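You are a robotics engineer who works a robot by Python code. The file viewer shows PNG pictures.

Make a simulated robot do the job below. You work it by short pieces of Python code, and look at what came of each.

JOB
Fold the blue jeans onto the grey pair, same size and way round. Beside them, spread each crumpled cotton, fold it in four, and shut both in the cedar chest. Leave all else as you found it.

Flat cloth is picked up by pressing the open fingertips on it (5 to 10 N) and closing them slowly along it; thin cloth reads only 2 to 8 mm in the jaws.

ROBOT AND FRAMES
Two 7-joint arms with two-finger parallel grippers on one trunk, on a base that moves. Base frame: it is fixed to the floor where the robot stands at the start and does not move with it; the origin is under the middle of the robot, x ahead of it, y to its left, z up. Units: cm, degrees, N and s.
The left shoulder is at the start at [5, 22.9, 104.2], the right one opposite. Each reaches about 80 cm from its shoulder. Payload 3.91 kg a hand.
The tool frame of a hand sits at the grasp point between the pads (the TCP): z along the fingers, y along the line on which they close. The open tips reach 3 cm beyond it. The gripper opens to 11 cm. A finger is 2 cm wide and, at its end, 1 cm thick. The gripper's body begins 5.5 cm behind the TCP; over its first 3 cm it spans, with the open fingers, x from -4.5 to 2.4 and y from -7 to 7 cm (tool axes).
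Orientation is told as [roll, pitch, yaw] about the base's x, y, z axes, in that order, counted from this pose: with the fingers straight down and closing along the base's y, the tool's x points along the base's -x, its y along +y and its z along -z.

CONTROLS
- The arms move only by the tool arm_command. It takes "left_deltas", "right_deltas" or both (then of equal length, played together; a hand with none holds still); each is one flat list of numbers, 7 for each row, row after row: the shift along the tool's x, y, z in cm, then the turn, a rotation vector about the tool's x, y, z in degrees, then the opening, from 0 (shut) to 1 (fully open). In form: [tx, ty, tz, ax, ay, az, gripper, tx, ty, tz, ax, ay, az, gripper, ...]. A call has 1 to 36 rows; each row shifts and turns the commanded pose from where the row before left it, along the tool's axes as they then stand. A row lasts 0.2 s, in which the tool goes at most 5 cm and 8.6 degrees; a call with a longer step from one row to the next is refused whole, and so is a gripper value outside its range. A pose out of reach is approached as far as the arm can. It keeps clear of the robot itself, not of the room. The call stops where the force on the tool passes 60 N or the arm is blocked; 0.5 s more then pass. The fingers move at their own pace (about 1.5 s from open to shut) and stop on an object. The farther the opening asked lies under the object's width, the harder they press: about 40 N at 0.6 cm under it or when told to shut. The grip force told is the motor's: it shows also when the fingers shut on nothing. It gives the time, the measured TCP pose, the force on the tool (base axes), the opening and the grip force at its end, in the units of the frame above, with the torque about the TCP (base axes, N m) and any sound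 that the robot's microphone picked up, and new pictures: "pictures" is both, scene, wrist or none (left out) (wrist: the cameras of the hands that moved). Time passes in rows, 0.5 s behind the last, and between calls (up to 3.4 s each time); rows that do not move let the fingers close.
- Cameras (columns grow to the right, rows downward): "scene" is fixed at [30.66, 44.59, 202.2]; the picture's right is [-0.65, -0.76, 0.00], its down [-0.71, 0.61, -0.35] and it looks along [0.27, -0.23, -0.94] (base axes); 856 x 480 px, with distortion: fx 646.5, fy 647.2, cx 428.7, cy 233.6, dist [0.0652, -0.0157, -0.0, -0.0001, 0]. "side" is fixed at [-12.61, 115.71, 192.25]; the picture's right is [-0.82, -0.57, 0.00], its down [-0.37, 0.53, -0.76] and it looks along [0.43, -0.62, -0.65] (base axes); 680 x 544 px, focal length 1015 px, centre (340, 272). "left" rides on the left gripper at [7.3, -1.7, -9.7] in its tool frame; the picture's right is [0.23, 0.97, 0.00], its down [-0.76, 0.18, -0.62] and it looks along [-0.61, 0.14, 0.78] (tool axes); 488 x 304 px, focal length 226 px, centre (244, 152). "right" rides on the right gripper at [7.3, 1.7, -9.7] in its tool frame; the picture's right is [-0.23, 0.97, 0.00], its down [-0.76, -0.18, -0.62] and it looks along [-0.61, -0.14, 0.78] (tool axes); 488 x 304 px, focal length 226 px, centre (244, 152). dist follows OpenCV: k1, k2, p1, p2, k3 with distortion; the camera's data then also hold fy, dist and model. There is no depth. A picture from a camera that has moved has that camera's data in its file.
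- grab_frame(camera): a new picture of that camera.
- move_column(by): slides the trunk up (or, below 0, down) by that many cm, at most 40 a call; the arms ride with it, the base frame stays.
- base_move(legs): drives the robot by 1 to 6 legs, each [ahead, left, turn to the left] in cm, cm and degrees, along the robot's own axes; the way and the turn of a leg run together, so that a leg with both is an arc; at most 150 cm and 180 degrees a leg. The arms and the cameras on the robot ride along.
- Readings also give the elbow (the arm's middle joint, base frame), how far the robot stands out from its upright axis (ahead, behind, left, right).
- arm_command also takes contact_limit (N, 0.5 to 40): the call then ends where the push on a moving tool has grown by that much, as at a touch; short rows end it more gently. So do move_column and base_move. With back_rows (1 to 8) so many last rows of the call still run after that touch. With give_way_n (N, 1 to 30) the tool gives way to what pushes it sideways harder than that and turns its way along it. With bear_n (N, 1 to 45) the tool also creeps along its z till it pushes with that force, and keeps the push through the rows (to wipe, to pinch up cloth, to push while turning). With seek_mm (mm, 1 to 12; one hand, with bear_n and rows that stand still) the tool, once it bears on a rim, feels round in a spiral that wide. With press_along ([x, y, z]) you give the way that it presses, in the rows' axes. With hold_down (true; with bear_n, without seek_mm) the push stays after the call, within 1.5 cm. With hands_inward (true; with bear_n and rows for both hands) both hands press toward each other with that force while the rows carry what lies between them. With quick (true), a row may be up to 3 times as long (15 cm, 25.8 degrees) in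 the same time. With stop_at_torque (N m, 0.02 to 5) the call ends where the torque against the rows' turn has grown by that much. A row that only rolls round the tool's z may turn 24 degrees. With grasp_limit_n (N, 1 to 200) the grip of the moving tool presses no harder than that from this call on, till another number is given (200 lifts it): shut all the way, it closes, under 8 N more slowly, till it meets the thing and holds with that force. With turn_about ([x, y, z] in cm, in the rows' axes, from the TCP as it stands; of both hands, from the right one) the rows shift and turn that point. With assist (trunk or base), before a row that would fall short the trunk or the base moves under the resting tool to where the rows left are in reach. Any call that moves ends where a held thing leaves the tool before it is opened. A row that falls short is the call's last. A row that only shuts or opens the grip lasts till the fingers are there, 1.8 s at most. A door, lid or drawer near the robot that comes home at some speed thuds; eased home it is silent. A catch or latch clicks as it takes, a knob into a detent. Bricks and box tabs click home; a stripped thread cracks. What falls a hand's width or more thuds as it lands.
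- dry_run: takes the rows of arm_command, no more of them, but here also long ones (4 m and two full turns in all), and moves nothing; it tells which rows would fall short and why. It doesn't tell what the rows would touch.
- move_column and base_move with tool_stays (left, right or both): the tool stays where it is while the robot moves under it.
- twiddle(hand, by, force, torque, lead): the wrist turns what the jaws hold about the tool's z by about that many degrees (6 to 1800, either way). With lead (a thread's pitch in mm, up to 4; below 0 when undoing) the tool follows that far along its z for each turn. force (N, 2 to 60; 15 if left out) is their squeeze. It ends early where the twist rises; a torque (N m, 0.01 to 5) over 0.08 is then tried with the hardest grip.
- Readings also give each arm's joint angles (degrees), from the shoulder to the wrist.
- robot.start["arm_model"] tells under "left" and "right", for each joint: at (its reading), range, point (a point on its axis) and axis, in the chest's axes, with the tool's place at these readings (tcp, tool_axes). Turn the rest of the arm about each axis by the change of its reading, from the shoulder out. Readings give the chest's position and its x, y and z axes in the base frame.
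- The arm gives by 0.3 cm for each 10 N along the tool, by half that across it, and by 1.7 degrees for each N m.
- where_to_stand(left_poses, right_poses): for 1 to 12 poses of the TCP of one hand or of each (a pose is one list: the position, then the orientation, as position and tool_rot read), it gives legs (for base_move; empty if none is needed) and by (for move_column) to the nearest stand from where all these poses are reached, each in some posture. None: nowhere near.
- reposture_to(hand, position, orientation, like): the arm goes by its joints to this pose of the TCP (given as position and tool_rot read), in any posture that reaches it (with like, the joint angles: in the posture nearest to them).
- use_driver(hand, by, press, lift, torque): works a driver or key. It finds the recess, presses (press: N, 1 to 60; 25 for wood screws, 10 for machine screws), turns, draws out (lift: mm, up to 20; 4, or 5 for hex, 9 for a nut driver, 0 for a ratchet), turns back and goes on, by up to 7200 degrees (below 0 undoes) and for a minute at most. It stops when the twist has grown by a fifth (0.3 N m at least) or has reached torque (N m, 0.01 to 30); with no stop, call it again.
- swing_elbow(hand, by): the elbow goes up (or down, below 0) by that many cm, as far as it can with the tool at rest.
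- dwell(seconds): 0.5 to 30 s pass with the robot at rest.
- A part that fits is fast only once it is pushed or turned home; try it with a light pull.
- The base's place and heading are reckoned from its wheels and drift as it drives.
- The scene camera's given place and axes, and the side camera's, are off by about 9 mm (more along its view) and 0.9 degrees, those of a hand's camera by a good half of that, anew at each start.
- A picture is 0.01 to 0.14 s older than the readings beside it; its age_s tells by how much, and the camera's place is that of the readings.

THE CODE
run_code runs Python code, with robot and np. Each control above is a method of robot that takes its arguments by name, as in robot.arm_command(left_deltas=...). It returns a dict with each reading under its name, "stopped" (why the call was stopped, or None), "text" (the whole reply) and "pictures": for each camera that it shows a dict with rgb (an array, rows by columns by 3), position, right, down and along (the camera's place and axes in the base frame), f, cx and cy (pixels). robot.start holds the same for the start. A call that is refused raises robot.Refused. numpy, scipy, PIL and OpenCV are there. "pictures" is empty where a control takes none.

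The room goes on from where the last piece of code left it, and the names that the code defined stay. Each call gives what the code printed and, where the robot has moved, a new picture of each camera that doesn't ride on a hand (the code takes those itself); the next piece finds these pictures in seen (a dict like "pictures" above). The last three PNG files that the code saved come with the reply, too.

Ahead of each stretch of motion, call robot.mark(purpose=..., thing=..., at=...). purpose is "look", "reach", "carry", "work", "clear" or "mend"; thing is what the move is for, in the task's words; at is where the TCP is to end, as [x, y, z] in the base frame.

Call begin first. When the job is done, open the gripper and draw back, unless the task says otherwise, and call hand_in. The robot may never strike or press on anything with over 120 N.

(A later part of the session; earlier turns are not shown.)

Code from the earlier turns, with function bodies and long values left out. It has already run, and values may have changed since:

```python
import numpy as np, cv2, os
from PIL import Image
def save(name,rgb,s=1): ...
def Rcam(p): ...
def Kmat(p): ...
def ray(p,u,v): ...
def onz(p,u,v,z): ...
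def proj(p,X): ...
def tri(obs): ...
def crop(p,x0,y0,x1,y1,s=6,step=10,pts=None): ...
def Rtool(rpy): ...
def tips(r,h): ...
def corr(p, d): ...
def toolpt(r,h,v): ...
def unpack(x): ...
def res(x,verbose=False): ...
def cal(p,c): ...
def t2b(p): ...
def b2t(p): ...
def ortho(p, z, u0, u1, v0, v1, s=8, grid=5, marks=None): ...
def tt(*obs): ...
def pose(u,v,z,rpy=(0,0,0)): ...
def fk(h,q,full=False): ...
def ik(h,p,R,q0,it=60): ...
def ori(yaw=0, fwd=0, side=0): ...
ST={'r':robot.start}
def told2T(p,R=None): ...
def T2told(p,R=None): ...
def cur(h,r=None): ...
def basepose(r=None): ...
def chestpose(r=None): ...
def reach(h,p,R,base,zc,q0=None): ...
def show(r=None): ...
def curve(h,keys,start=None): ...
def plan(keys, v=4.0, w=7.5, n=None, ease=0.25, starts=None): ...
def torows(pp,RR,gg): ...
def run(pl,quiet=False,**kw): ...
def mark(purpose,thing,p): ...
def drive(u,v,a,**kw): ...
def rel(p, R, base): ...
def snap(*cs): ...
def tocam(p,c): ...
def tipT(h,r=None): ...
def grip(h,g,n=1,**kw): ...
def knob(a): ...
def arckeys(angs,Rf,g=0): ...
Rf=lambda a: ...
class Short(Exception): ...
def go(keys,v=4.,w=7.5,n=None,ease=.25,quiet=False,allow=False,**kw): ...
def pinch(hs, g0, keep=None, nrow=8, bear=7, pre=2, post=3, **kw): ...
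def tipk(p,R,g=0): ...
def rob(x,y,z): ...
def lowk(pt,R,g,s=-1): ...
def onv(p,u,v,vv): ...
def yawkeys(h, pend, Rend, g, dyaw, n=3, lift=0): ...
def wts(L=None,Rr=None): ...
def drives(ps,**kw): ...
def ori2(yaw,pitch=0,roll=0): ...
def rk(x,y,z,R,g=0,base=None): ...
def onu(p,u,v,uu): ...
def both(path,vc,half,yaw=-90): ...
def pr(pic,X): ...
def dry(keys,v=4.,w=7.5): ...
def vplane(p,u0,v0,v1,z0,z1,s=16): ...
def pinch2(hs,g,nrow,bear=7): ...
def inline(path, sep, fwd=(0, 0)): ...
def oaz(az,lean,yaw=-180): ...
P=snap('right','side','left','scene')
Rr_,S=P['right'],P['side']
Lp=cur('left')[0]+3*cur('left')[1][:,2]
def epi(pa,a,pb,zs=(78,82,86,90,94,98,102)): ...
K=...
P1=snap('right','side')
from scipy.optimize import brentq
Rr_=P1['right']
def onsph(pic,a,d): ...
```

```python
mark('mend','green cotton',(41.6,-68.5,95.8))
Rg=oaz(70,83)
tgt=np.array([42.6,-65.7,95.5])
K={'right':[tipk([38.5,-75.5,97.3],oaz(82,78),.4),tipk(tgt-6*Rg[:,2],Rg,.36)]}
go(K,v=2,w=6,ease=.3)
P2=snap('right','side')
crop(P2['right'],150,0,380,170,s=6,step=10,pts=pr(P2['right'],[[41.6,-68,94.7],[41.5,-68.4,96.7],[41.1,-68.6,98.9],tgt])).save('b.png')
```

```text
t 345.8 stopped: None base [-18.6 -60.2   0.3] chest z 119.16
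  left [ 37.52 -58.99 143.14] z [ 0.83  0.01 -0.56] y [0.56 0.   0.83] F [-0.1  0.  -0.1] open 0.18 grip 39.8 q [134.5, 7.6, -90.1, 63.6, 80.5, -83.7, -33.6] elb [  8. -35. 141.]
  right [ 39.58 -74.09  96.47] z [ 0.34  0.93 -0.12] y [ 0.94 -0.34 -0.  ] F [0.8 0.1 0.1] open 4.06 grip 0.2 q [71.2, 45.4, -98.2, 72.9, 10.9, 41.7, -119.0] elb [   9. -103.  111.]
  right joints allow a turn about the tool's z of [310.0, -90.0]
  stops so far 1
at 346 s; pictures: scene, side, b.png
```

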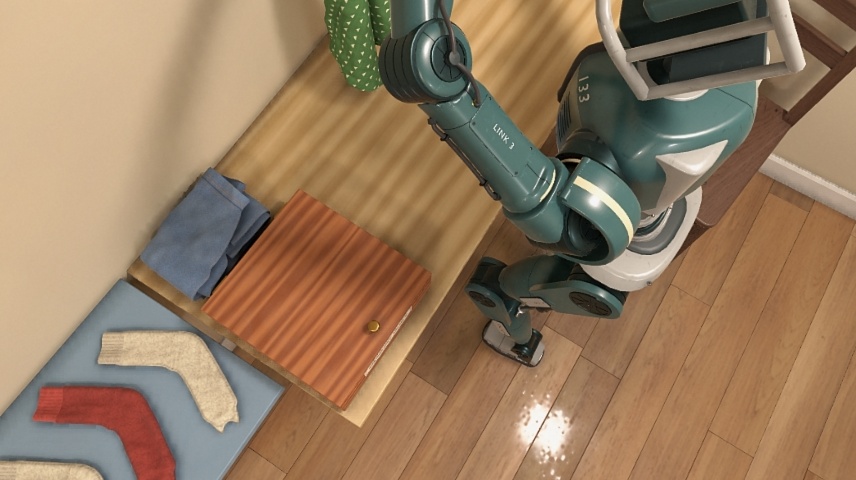

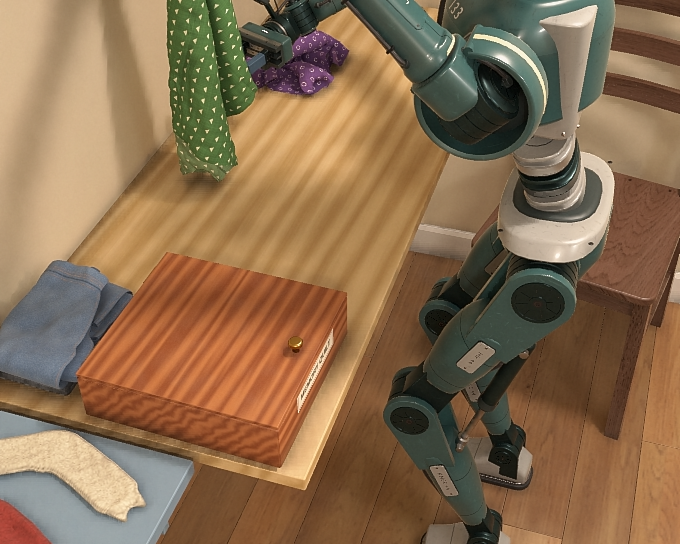

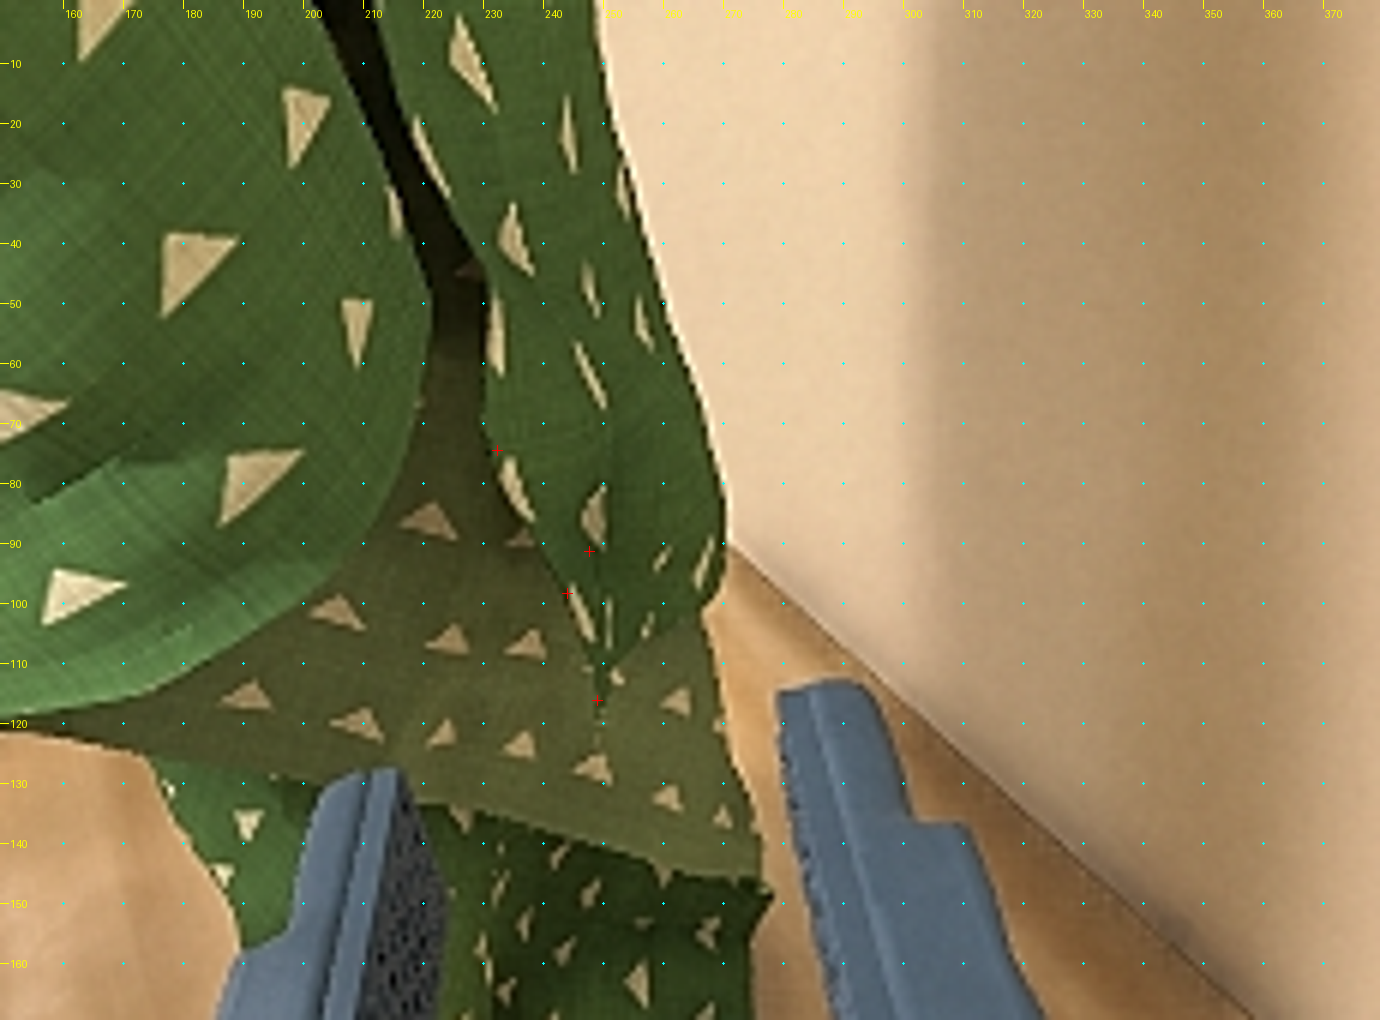

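```python
for n,a,b in(('corner',(321.5,80),(249.5,121)),('e1',(322.5,67.5),(246.5,102)),('e2',(320,49.5),(235.5,81)),('e3',(325,30),(232,55)),('c22',(330.5,53.5),(248.5,86)),('c23',(337,35),(248,62)),('c31',(333,68),(257.5,103.5)),('c32',(338.5,60.5),(259.5,92.5)),('pale',(320,82.5),(249,127.5))):
    X,e=tt((P1['right'],*a),(P2['right'],*b));print(n,X,e,np.linalg.norm(X-Lp).round(1))
```

```text
corner [ 42.1 -65.4  92.2] [0.04, 0.04] 49.8
e1 [ 41.8 -67.2  95.6] [0.09, 0.09] 46.7
e2 [ 41.5 -66.8  97.5] [0.09, 0.09] 44.7
e3 [ 41.8 -66.8  99.4] [0.07, 0.07] 42.8
c22 [ 42.7 -65.8  96. ] [0.06, 0.06] 46.1
c23 [ 43.1 -65.8  98.1] [0.08, 0.08] 44.0
c31 [ 43.2 -65.4  93.8] [0.07, 0.07] 48.2
c32 [ 43.6 -65.6  94.9] [0.04, 0.04] 47.2
pale [ 42.3 -63.   89.5] [0.06, 0.06] 52.2
at 346 s; pictures: none, as the robot has not moved
```

```python
tgt=np.array([42.9,-64.9,94.7]);Rg=oaz(68,83)
go({'right':[tipk(tgt-3*Rg[:,2],Rg,.3),tipk(tgt,Rg,.24)]},v=1.6,ease=.3)
grip(['right'],0.,n=2)
P=snap('right')
save('b.png',P['right']['rgb'],3)
```

```text
t 347.6 stopped: None base [-18.6 -60.2   0.3] chest z 119.17
  left [ 37.48 -59.02 143.17] z [ 0.83  0.01 -0.56] y [0.56 0.   0.83] F [ 0.1 -0.  -0.1] open 0.18 grip 39.8 q [134.6, 7.6, -90.1, 63.6, 80.5, -83.7, -33.6] elb [  8. -35. 141.]
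  right [ 41.77 -67.68  95.12] z [ 0.37  0.92 -0.12] y [ 0.93 -0.38 -0.  ] F [0.3 0.3 0.3] open 2.68 grip 0.0 q [68.3, 35.7, -94.9, 68.1, 11.1, 34.7, -120.1] elb [ 11. -99. 109.]
  right joints allow a turn about the tool's z of [320.0, -90.0]
  stops so far 1
t 348.6 stopped: None base [-18.6 -60.2   0.3] chest z 119.17
  left [ 37.49 -59.01 143.18] z [ 0.83  0.01 -0.56] y [0.56 0.   0.83] F [ 0.1 -0.  -0.1] open 0.18 grip 40.0 q [134.6, 7.6, -90.1, 63.6, 80.5, -83.7, -33.6] elb [  8. -35. 141.]
  right [ 41.77 -67.68  95.11] z [ 0.37  0.92 -0.12] y [ 0.93 -0.38 -0.  ] F [0.5 0.4 0.4] open 0.18 grip 40.2 q [68.3, 35.7, -94.9, 68.1, 11.1, 34.7, -120.1] elb [ 11. -99. 109.]
  left_mean force [0.06, 0.03, -0.12]
  right_mean force [0.46, 0.34, 0.43]
  right joints allow a turn about the tool's z of [320.0, -90.0]
  stops so far 1
at 349 s; pictures: scene, side, b.png
```

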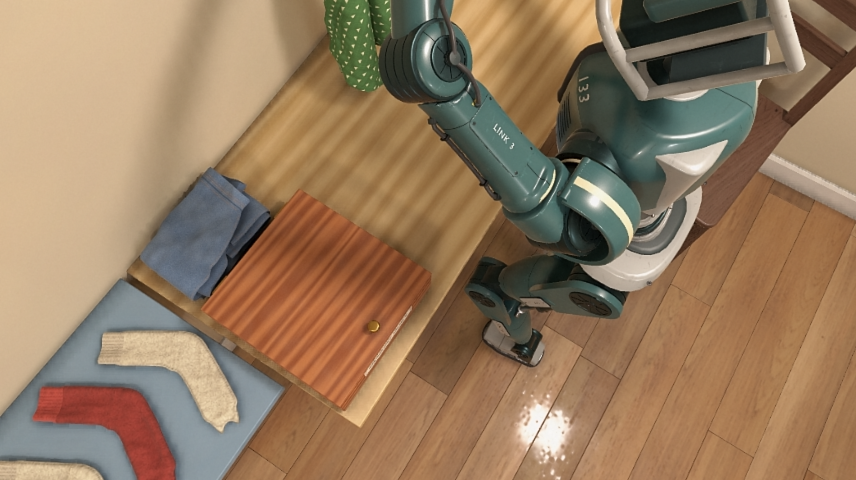

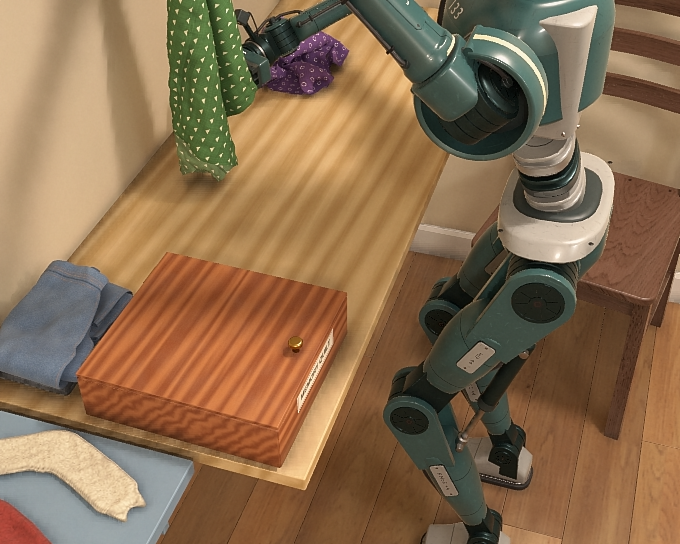

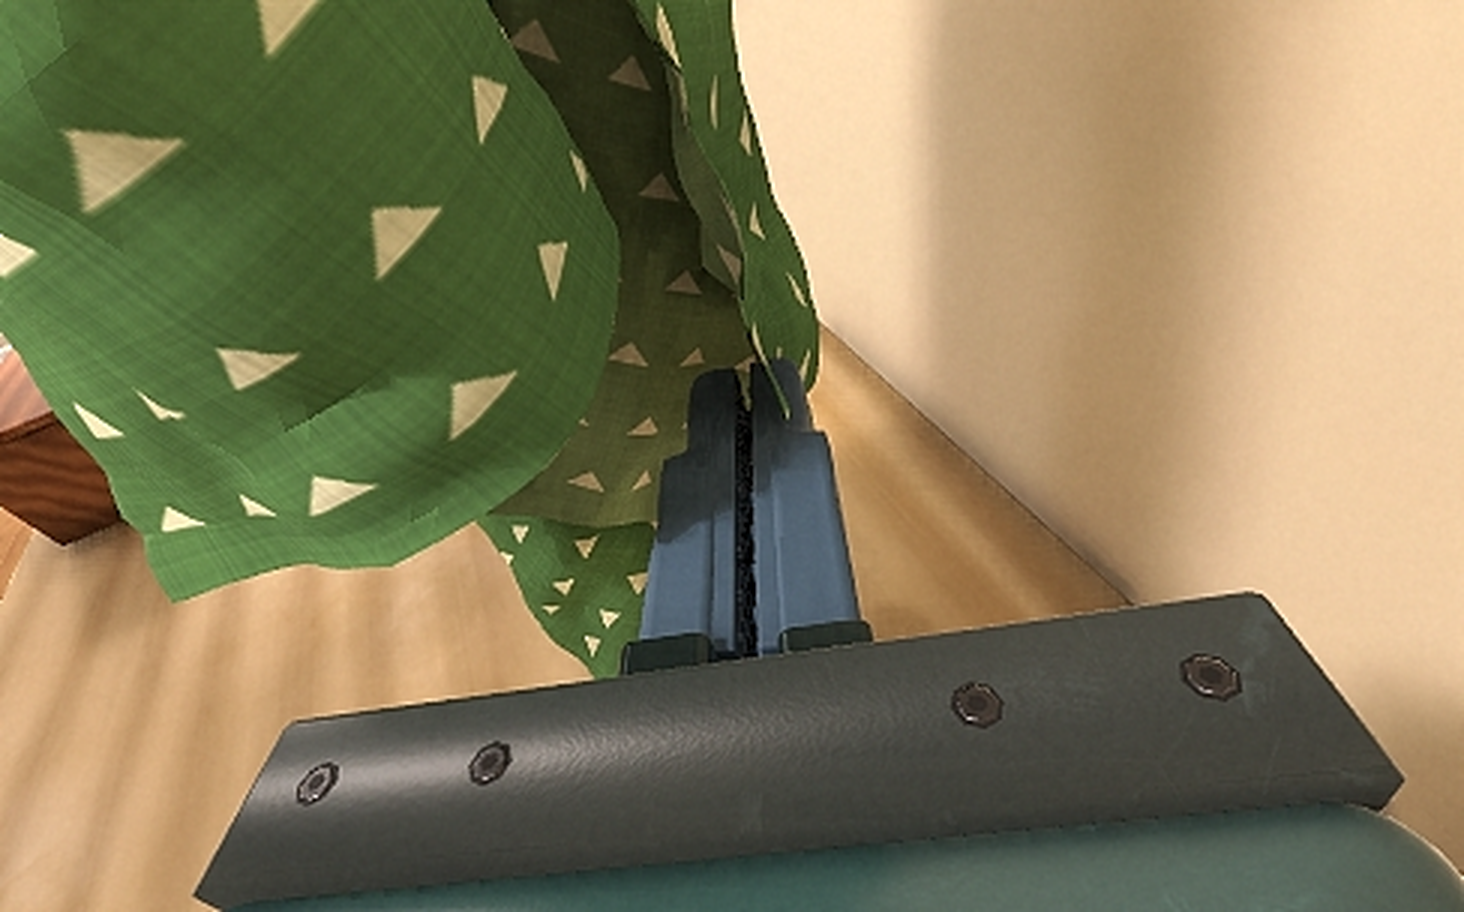

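```python
mark('mend','green cotton',(20,-38,130))
K={'left':[tipk([38,-54,139],ori(-90,52)),tipk([31,-46,134],ori(-90,42)),tipk([22,-38.6,128],ori(-90,28))],
   'right':[tipk([41,-73,101],oaz(68,72)),tipk([33,-82,114],ori(-95,24,32)),tipk([22,-83.4,128],ori(-90,28))]}
pl=plan(K,3.2);print(np.linalg.norm(pl['left'][0]+3*pl['left'][1][:,:,2]-pl['right'][0]-3*pl['right'][1][:,:,2],axis=1).round(1))
dry(K)
go(K,v=3.2,ease=.3)
P=snap('left','right','scene','side')
save('b.png',np.hstack([P['left']['rgb'],P['right']['rgb']]),2)
crop(P['side'],120,0,440,260,s=4,step=40).save('a.png')
```

```text
[47.2 47.  46.5 45.7 44.7 43.5 42.4 41.7 41.3 41.2 41.2 41.3 41.2 41.2
 41.5 42.  42.8 43.6 44.2 44.7 44.8]
18 every row is in reach
t 353.4 stopped: None base [-18.6 -60.2   0.3] chest z 119.26
  left [ 20.71 -38.54 130.57] z [ 0.47 -0.   -0.88] y [ 0.88 -0.    0.47] F [0.4 0.1 0. ] open 0.18 grip 39.5 q [133.6, 52.7, -84.7, 110.8, 105.7, -102.6, -30.1] elb [  1. -13. 133.]
  right [ 20.53 -83.4  130.67] z [ 0.47  0.   -0.88] y [0.88 0.   0.47] F [ 0.4  0.4 -0.2] open 0.18 grip 40.0 q [153.8, 53.4, -108.9, 111.6, -67.1, 92.4, -34.7] elb [  -4. -107.  137.]
  left joints allow a turn about the tool's z of [140.0, -200.0]
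  right joints allow a turn about the tool's z of [210.0, -140.0]
  stops so far 1
at 355 s; pictures: scene, side, b.png, a.png
```

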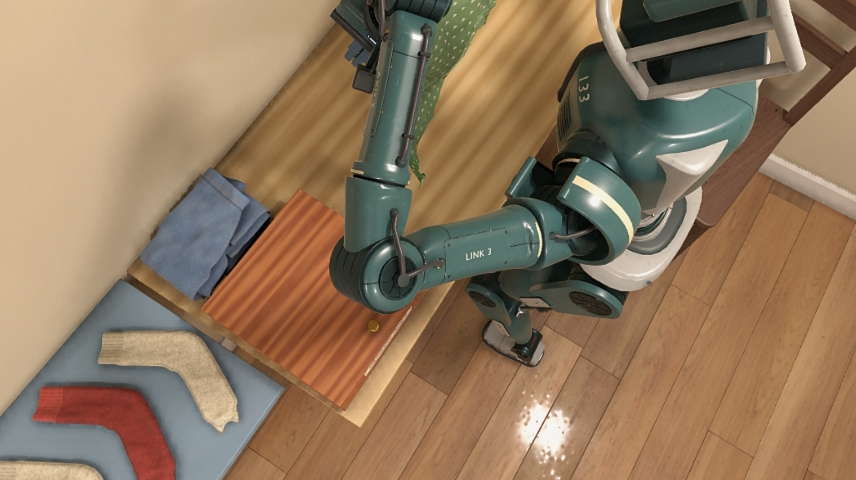

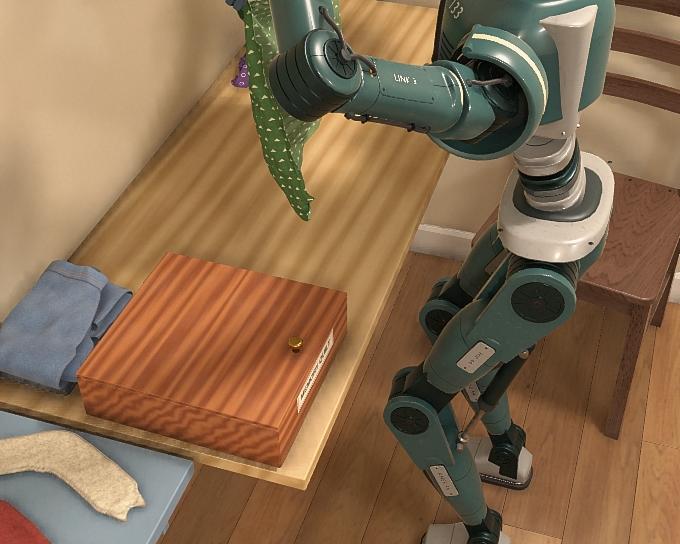

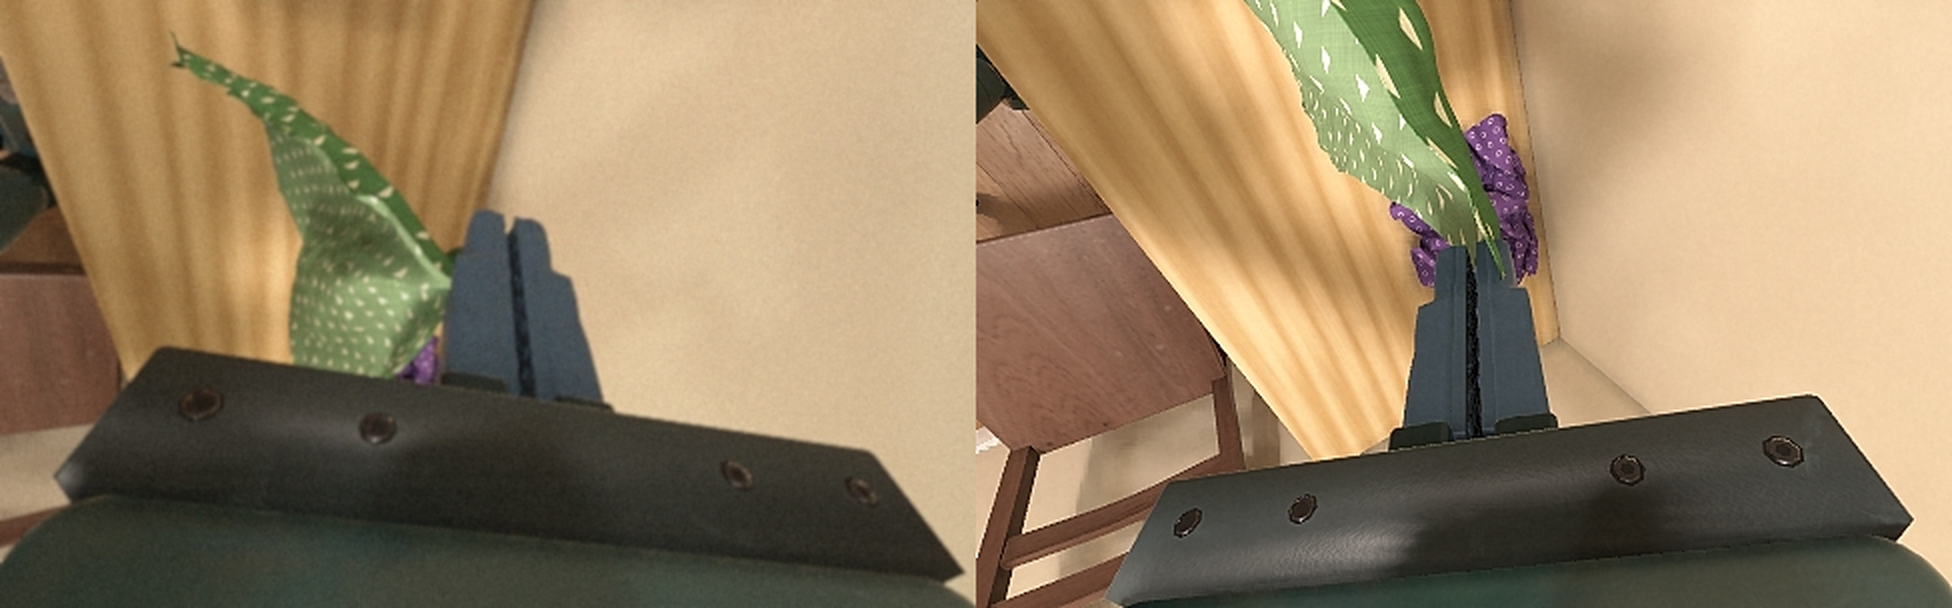

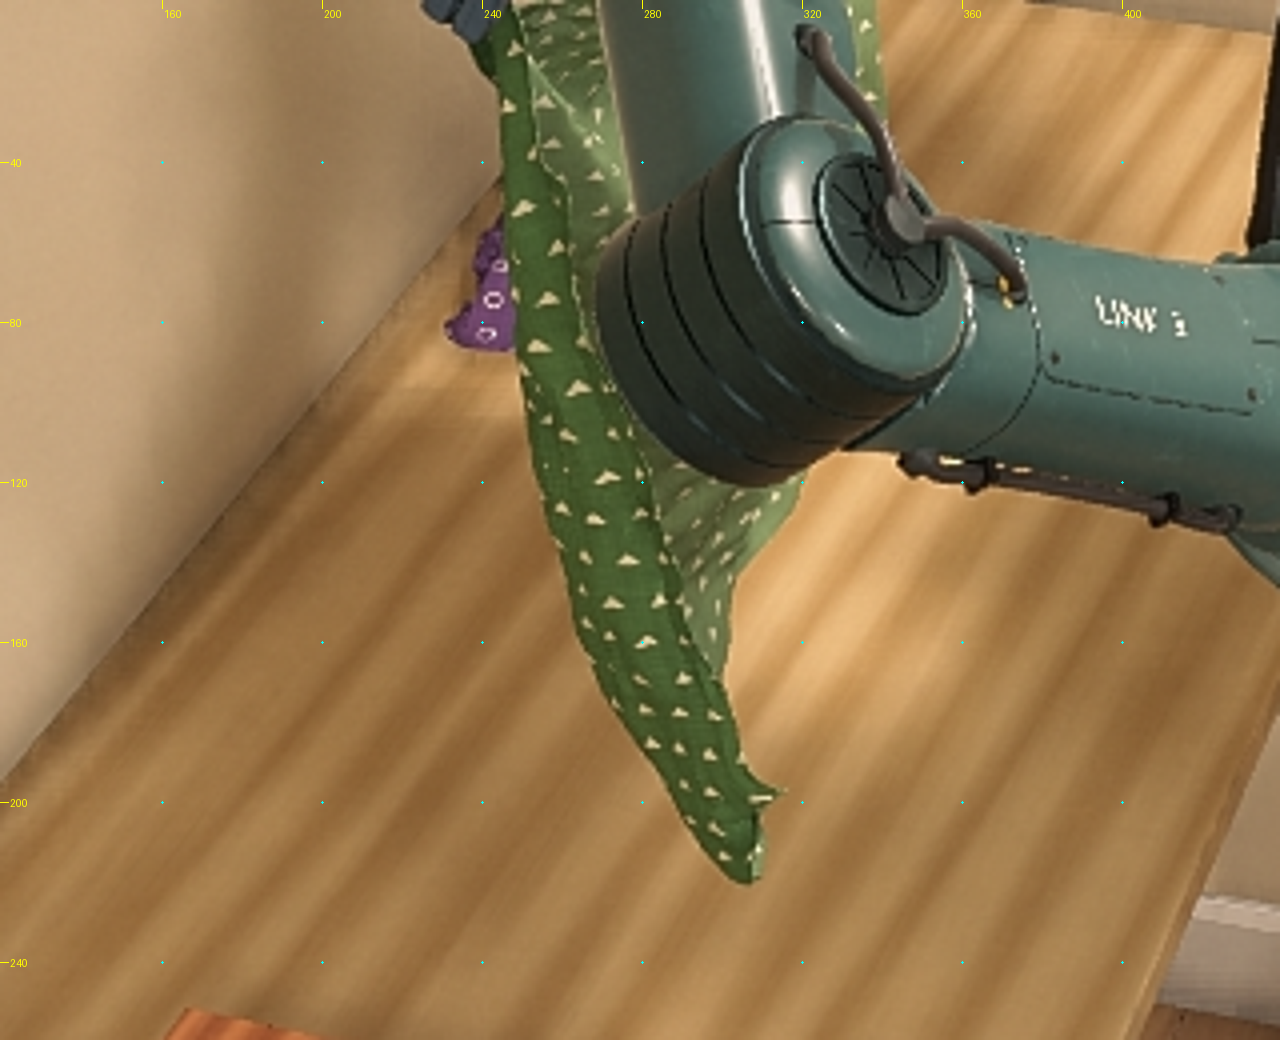

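```python
show()
mark('mend','green cotton',(19,-37,130))
r=go(both([(20,127.5,26)],-61,24.0),v=.6,ease=0,contact_limit=1.5)
r=robot.dwell(seconds=1);ST['r']=r
P=snap('left','right','scene','side')
save('b.png',np.hstack([P['left']['rgb'],P['right']['rgb']]),2)
crop(P['side'],120,0,440,260,s=4,step=40).save('a.png')
crop(P['scene'],330,0,540,210,s=5,step=20).save('c.png')
```

```text
t 353.4 stopped: None base [-18.6 -60.2   0.3] chest z 119.26
  left [ 20.71 -38.54 130.57] z [ 0.47 -0.   -0.88] y [ 0.88 -0.    0.47] F [0.4 0.1 0. ] open 0.18 grip 39.5 q [133.6, 52.7, -84.7, 110.8, 105.7, -102.6, -30.1] elb [  1. -13. 133.]
  right [ 20.53 -83.4  130.67] z [ 0.47  0.   -0.88] y [0.88 0.   0.47] F [ 0.4  0.4 -0.2] open 0.18 grip 40.0 q [153.8, 53.4, -108.9, 111.6, -67.1, 92.4, -34.7] elb [  -4. -107.  137.]
  left joints allow a turn about the tool's z of [140.0, -200.0]
  right joints allow a turn about the tool's z of [210.0, -140.0]
  stops so far 1
t 356.6 stopped: None base [-18.6 -60.2   0.3] chest z 119.26
  left [ 18.54 -37.03 130.14] z [ 0.44 -0.   -0.9 ] y [ 0.9  -0.    0.44] F [ 0.2 -0.8  0.1] open 0.18 grip 40.5 q [134.2, 56.3, -83.5, 113.7, 108.4, -104.9, -30.1] elb [ -1. -12. 133.]
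  right [ 18.65 -84.95 130.15] z [ 0.44  0.   -0.9 ] y [0.9  0.   0.44] F [0.2 1.3 0.1] open 0.18 grip 40.2 q [154.9, 57.1, -108.5, 113.8, -65.5, 95.4, -35.2] elb [  -5. -108.  136.]
  left joints allow a turn about the tool's z of [140.0, -210.0]
  right joints allow a turn about the tool's z of [210.0, -140.0]
  stops so far 1
at 358 s; pictures: scene, side, b.png, a.png, c.png
```

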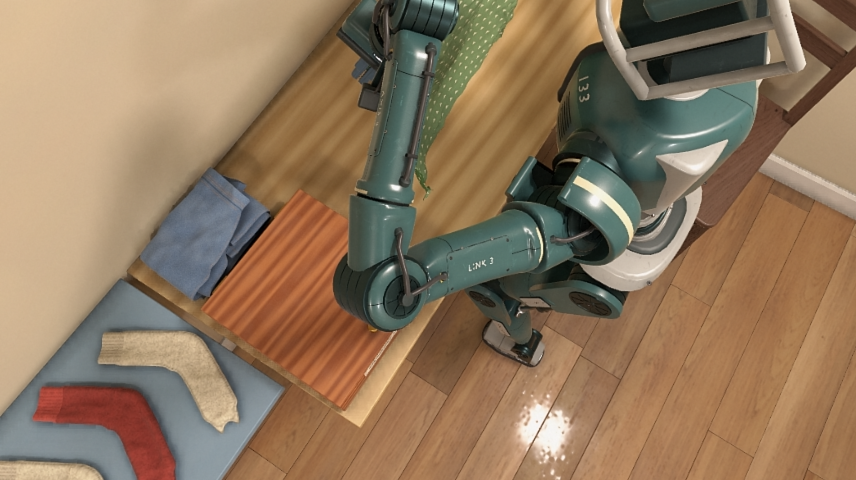

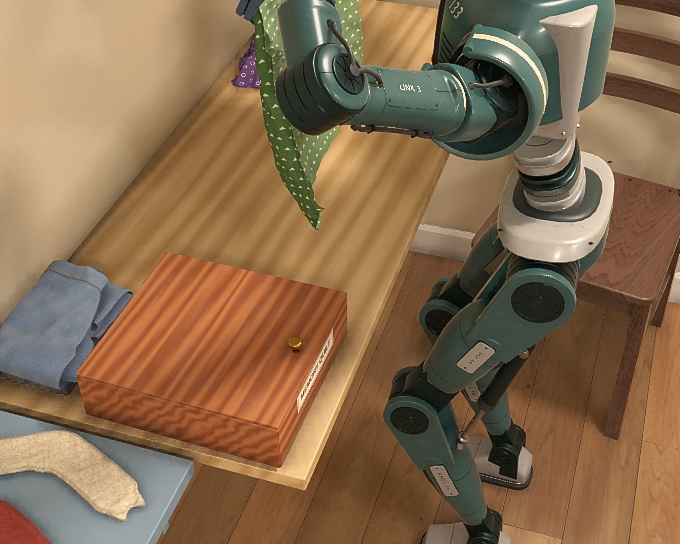

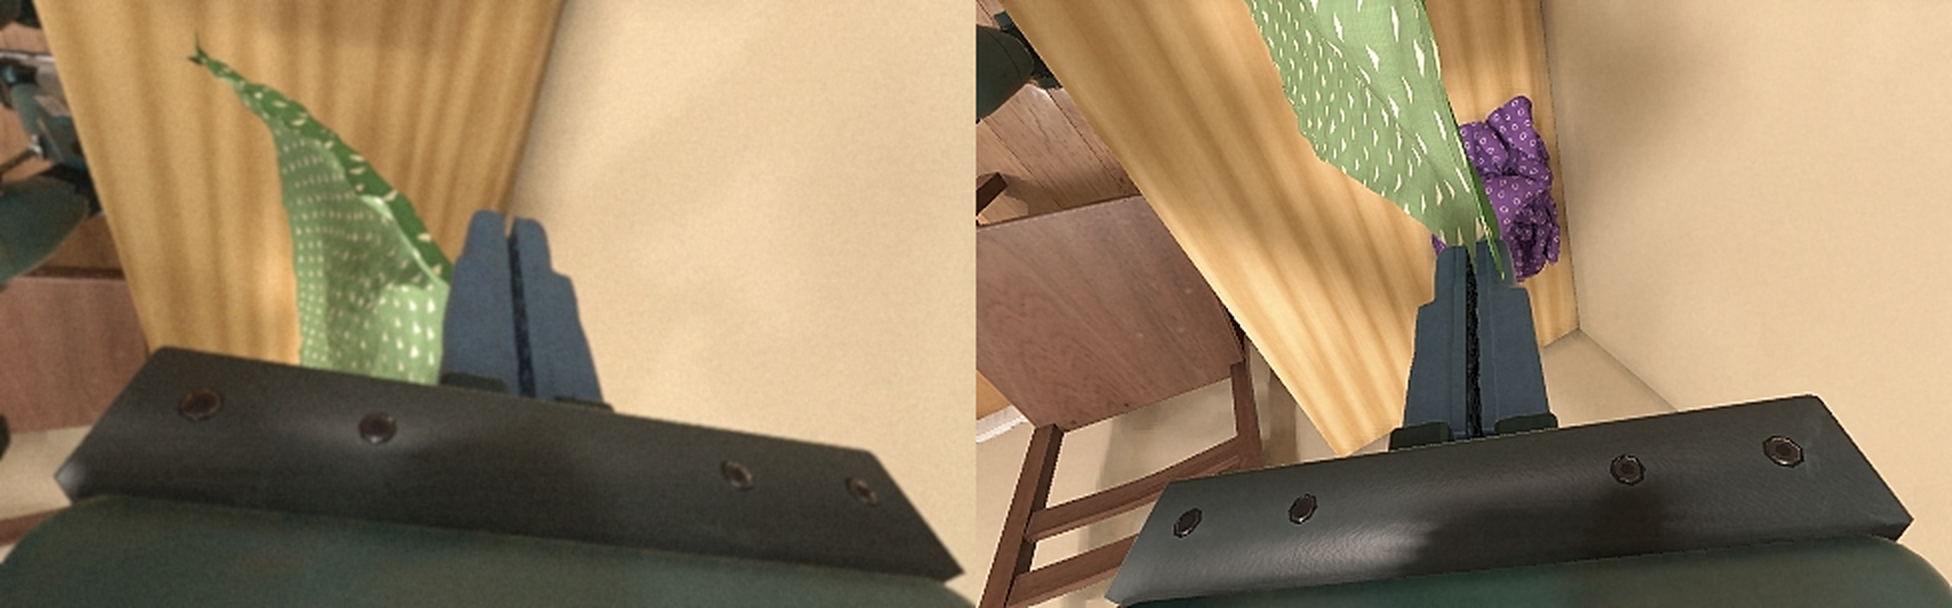

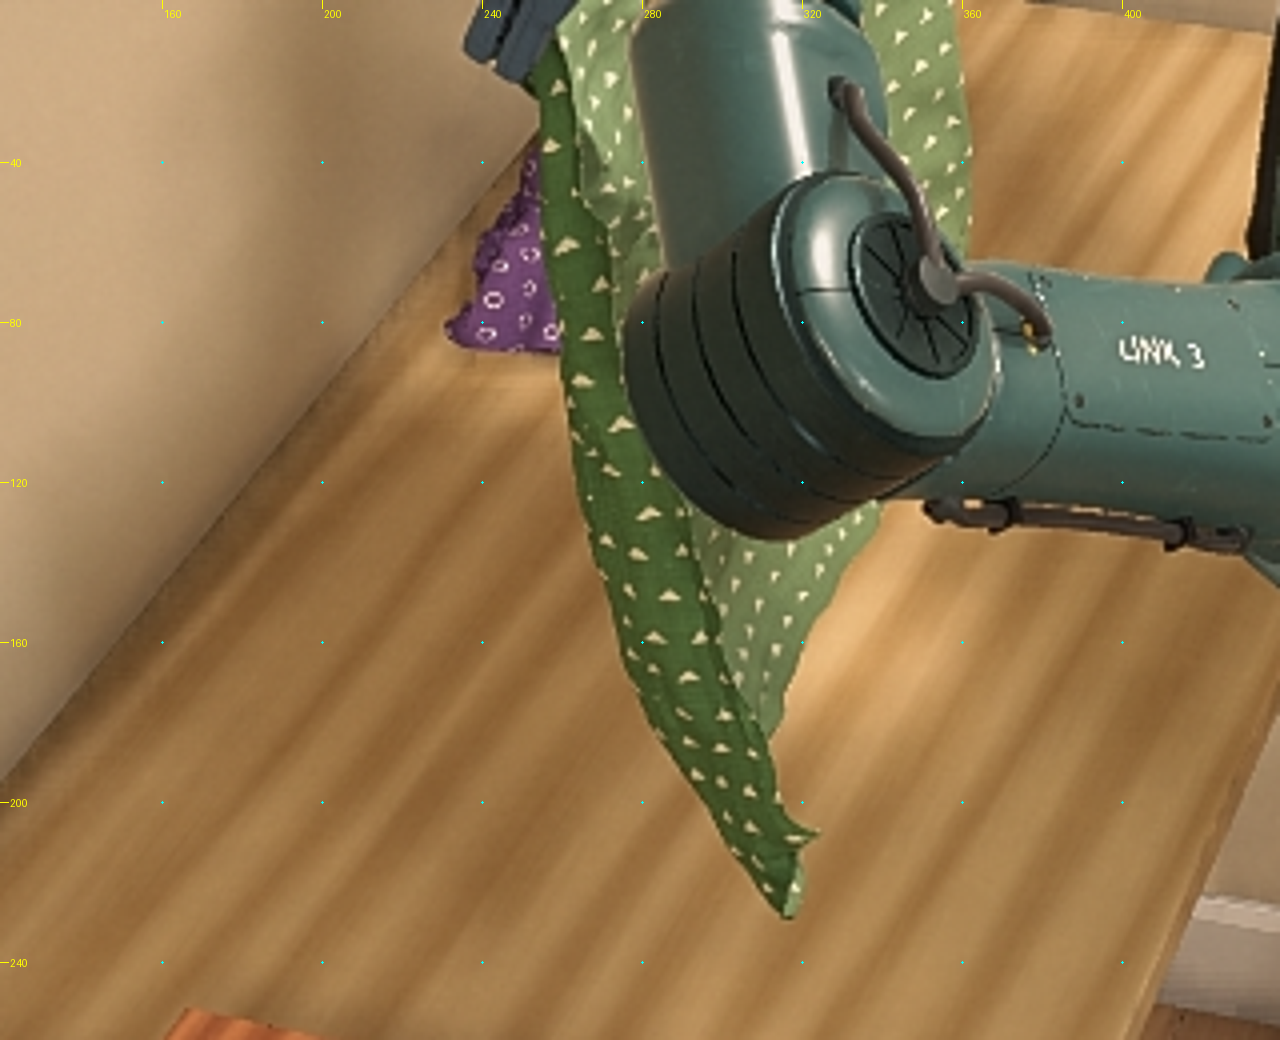

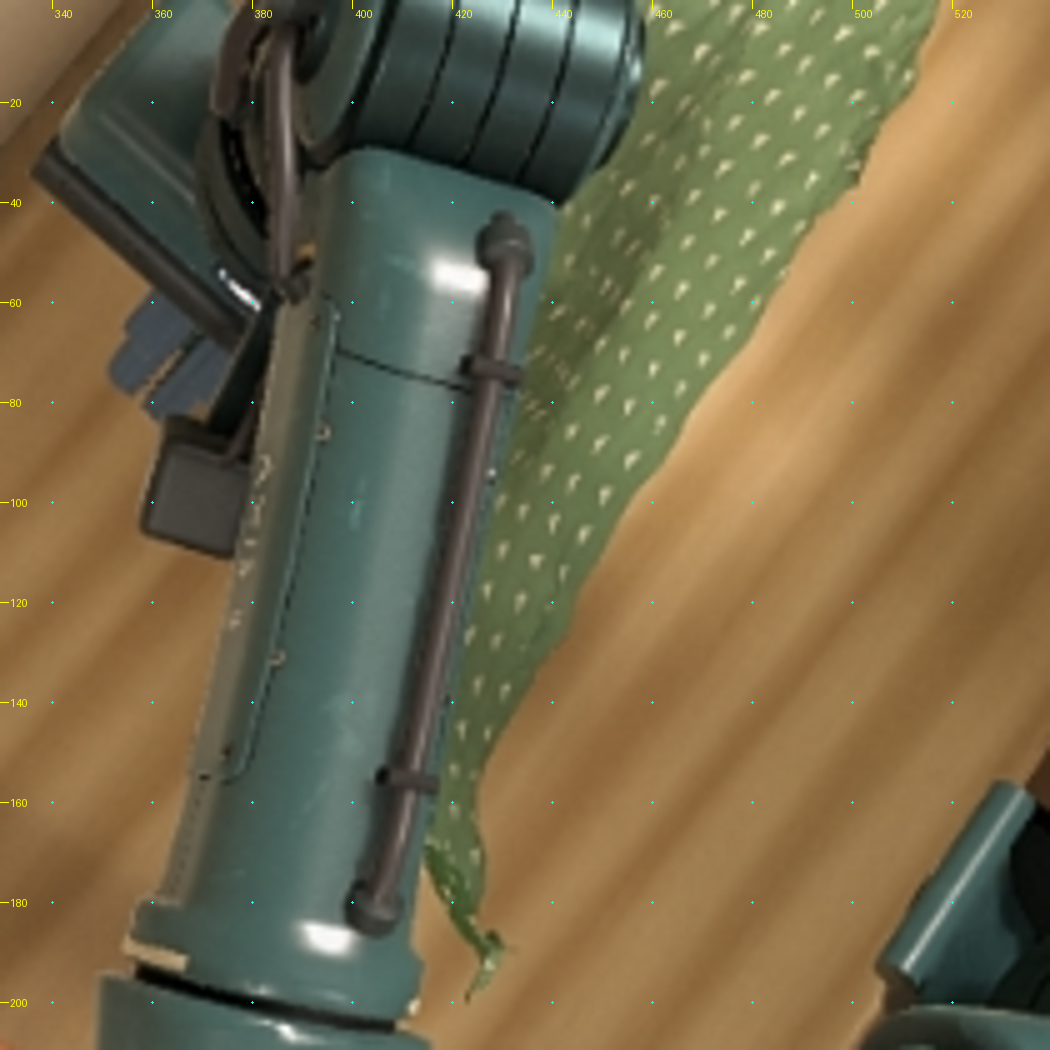

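```python
mark('work','green cotton',(34,-37,103))
K=both([(12,126.3,21),(8.5,124.3,18),(12.5,121,15),(21.5,112.7,10),(30.5,104.2,6),(34.3,100.3,4)],-61,23.95)
dry(K)
go({h:k[:2] for h,k in K.items()},v=1.8,ease=.45,quiet=True)
go({h:k[2:] for h,k in K.items()},v=2.6,ease=.2)
P=snap('left','right','scene','side')
ortho(P['scene'],77.8,0,45,-92,-30,s=14).save('a.png')
save('b.png',np.hstack([P['left']['rgb'],P['right']['rgb']]),2)
ortho(P['side'],77.8,0,45,-92,-30,s=14).save('c.png')
```

```text
16 every row is in reach
t 365.6 stopped: None base [-18.6 -60.2   0.3] chest z 119.15
  left [ 34.11 -36.82 103.26] z [ 0.07  0.01 -1.  ] y [1.   0.   0.07] F [-0.  -0.4  0.3] open 0.18 grip 40.0 q [102.5, 43.3, -102.7, 88.6, 96.0, -83.4, -46.1] elb [ 10. -17. 124.]
  right [ 34.15 -84.75 103.29] z [ 0.07  0.   -1.  ] y [1.   0.   0.07] F [ 0.4  0.6 -0.1] open 0.18 grip 40.0 q [112.1, 42.6, -117.0, 89.0, -76.1, 76.1, -48.3] elb [   9. -102.  127.]
  left joints allow a turn about the tool's z of [120.0, -220.0]
  right joints allow a turn about the tool's z of [230.0, -120.0]
  stops so far 1
at 366 s; pictures: scene, side, a.png, b.png, c.png
```

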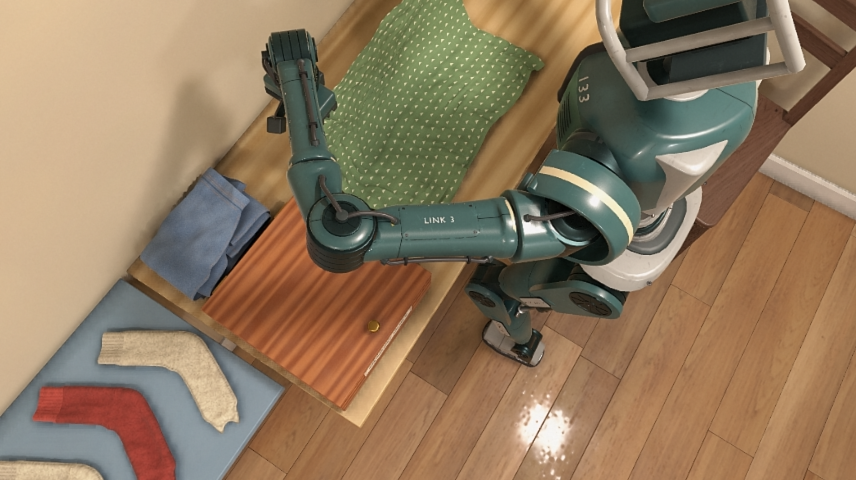

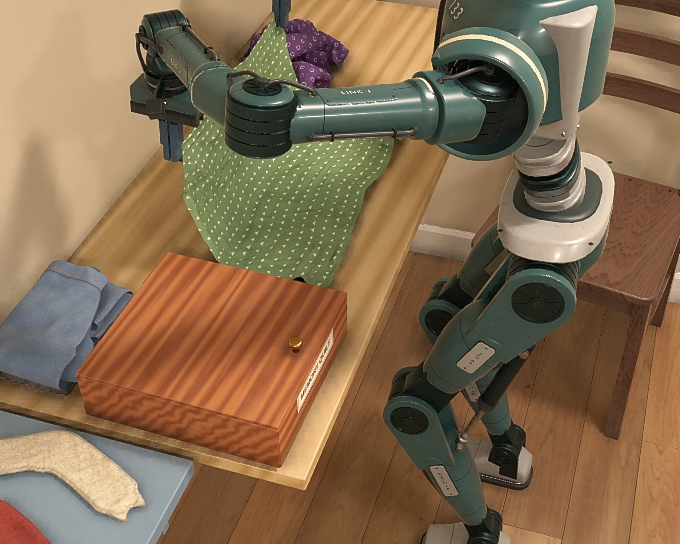

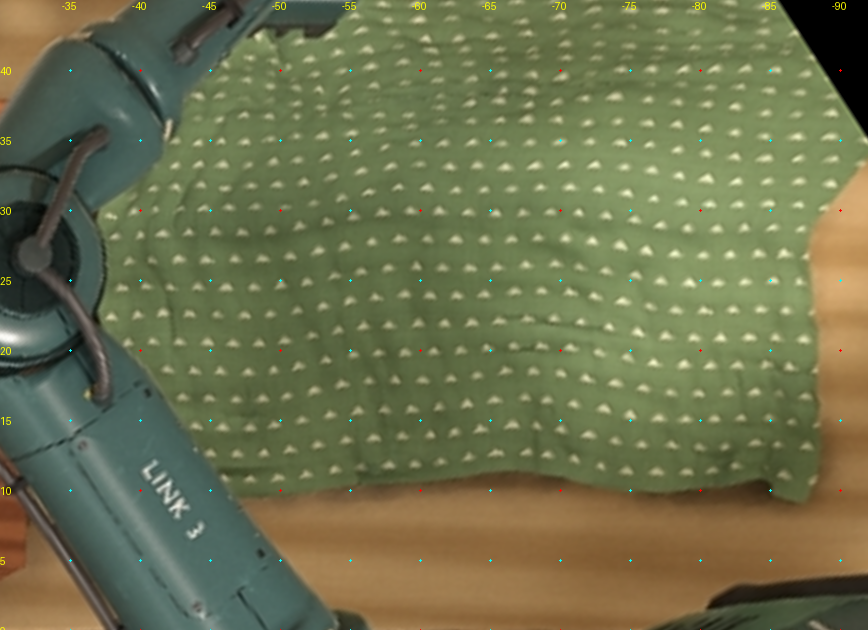

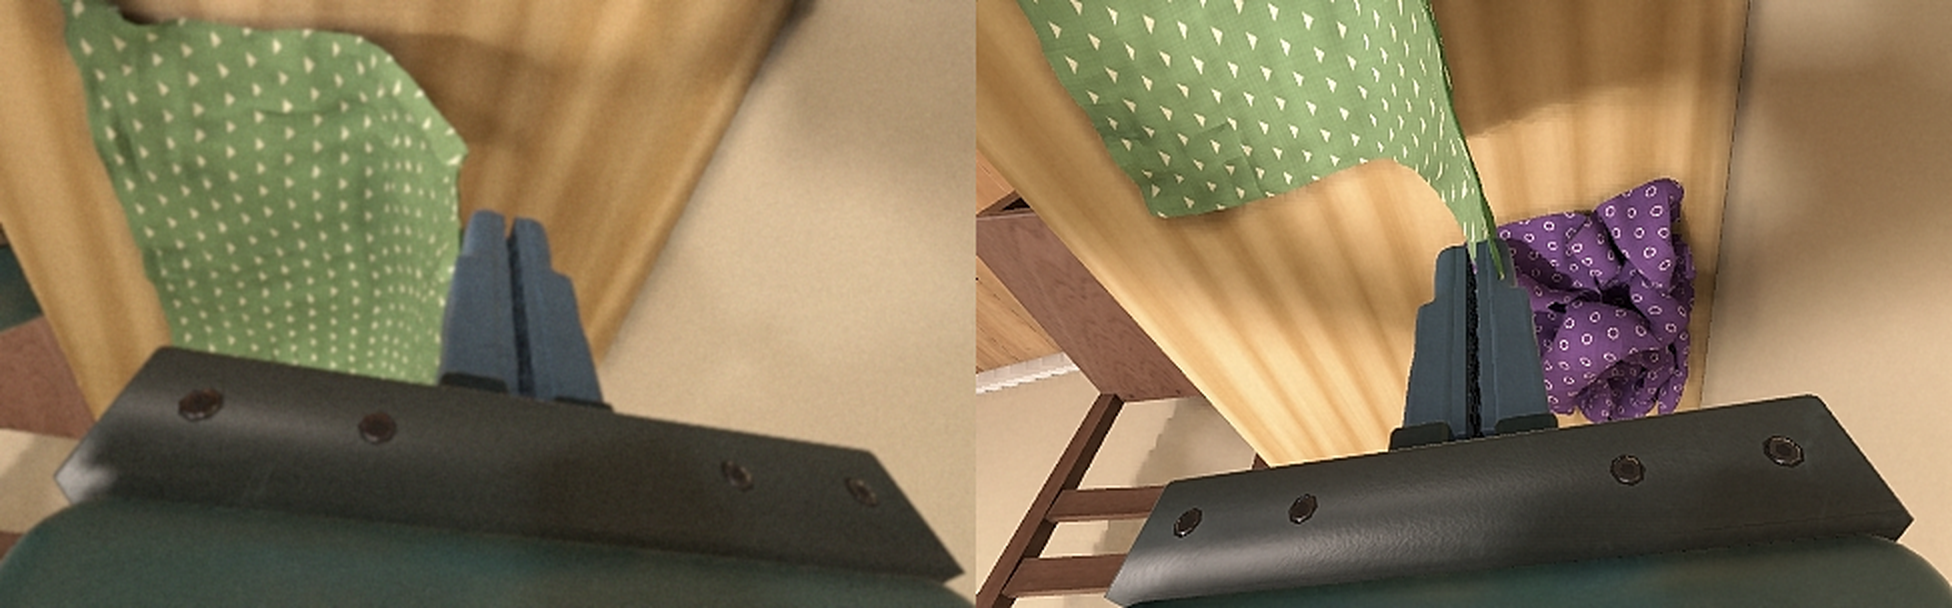

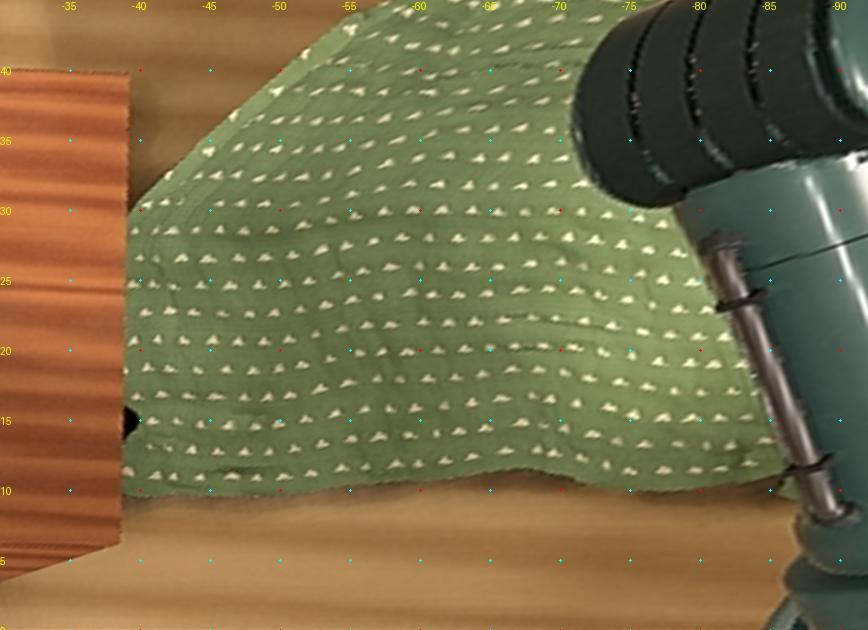

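```python
a=ortho(P['left'],77.8,4,30,-66,-30,s=18,grid=2);b=ortho(P['right'],77.8,4,30,-94,-70,s=18,grid=2)
Image.fromarray(np.hstack([np.array(a),np.array(b)])).save('c.png')
mark('work','green cotton',(12.5,-37.5,82))
K=both([(34.8,96.8,6),(31.5,93.6,12),(25,90,20),(19,85.5,28),(15.8,81.7,33),(14.3,79.5,35)],-61.5,23.95)
go(K,v=2.2,ease=.25)
P=snap('left','right','scene','side')
ortho(P['scene'],77.8,0,45,-92,-30,s=14).save('a.png')
save('b.png',np.hstack([P['left']['rgb'],P['right']['rgb']]),2)
```

```text
Traceback (most recent call last):
  File "code122", line 5, in <module>
    go(K,v=2.2,ease=.25)
    ~~^^^^^^^^^^^^^^^^^^
  File "code18", line 9, in go
    if 'every row is in reach' not in d['text'] and not allow: raise Short('NOT RUN: '+d['text'])
                                                               ^^^^^^^^^^^^^^^^^^^^^^^^^^^^^^^^^^
Short: NOT RUN: right hand would fall short: row 16, 17, 18, 19 (row 16: joint 5 at its end (1 is at the shoulder); short by 1.0 cm and 1.0 degrees; another posture of the arm reaches the last pose; with assist the robot looks for a place from which the rows are in reach)
at 366 s; pictures: scene, side, c.png
```

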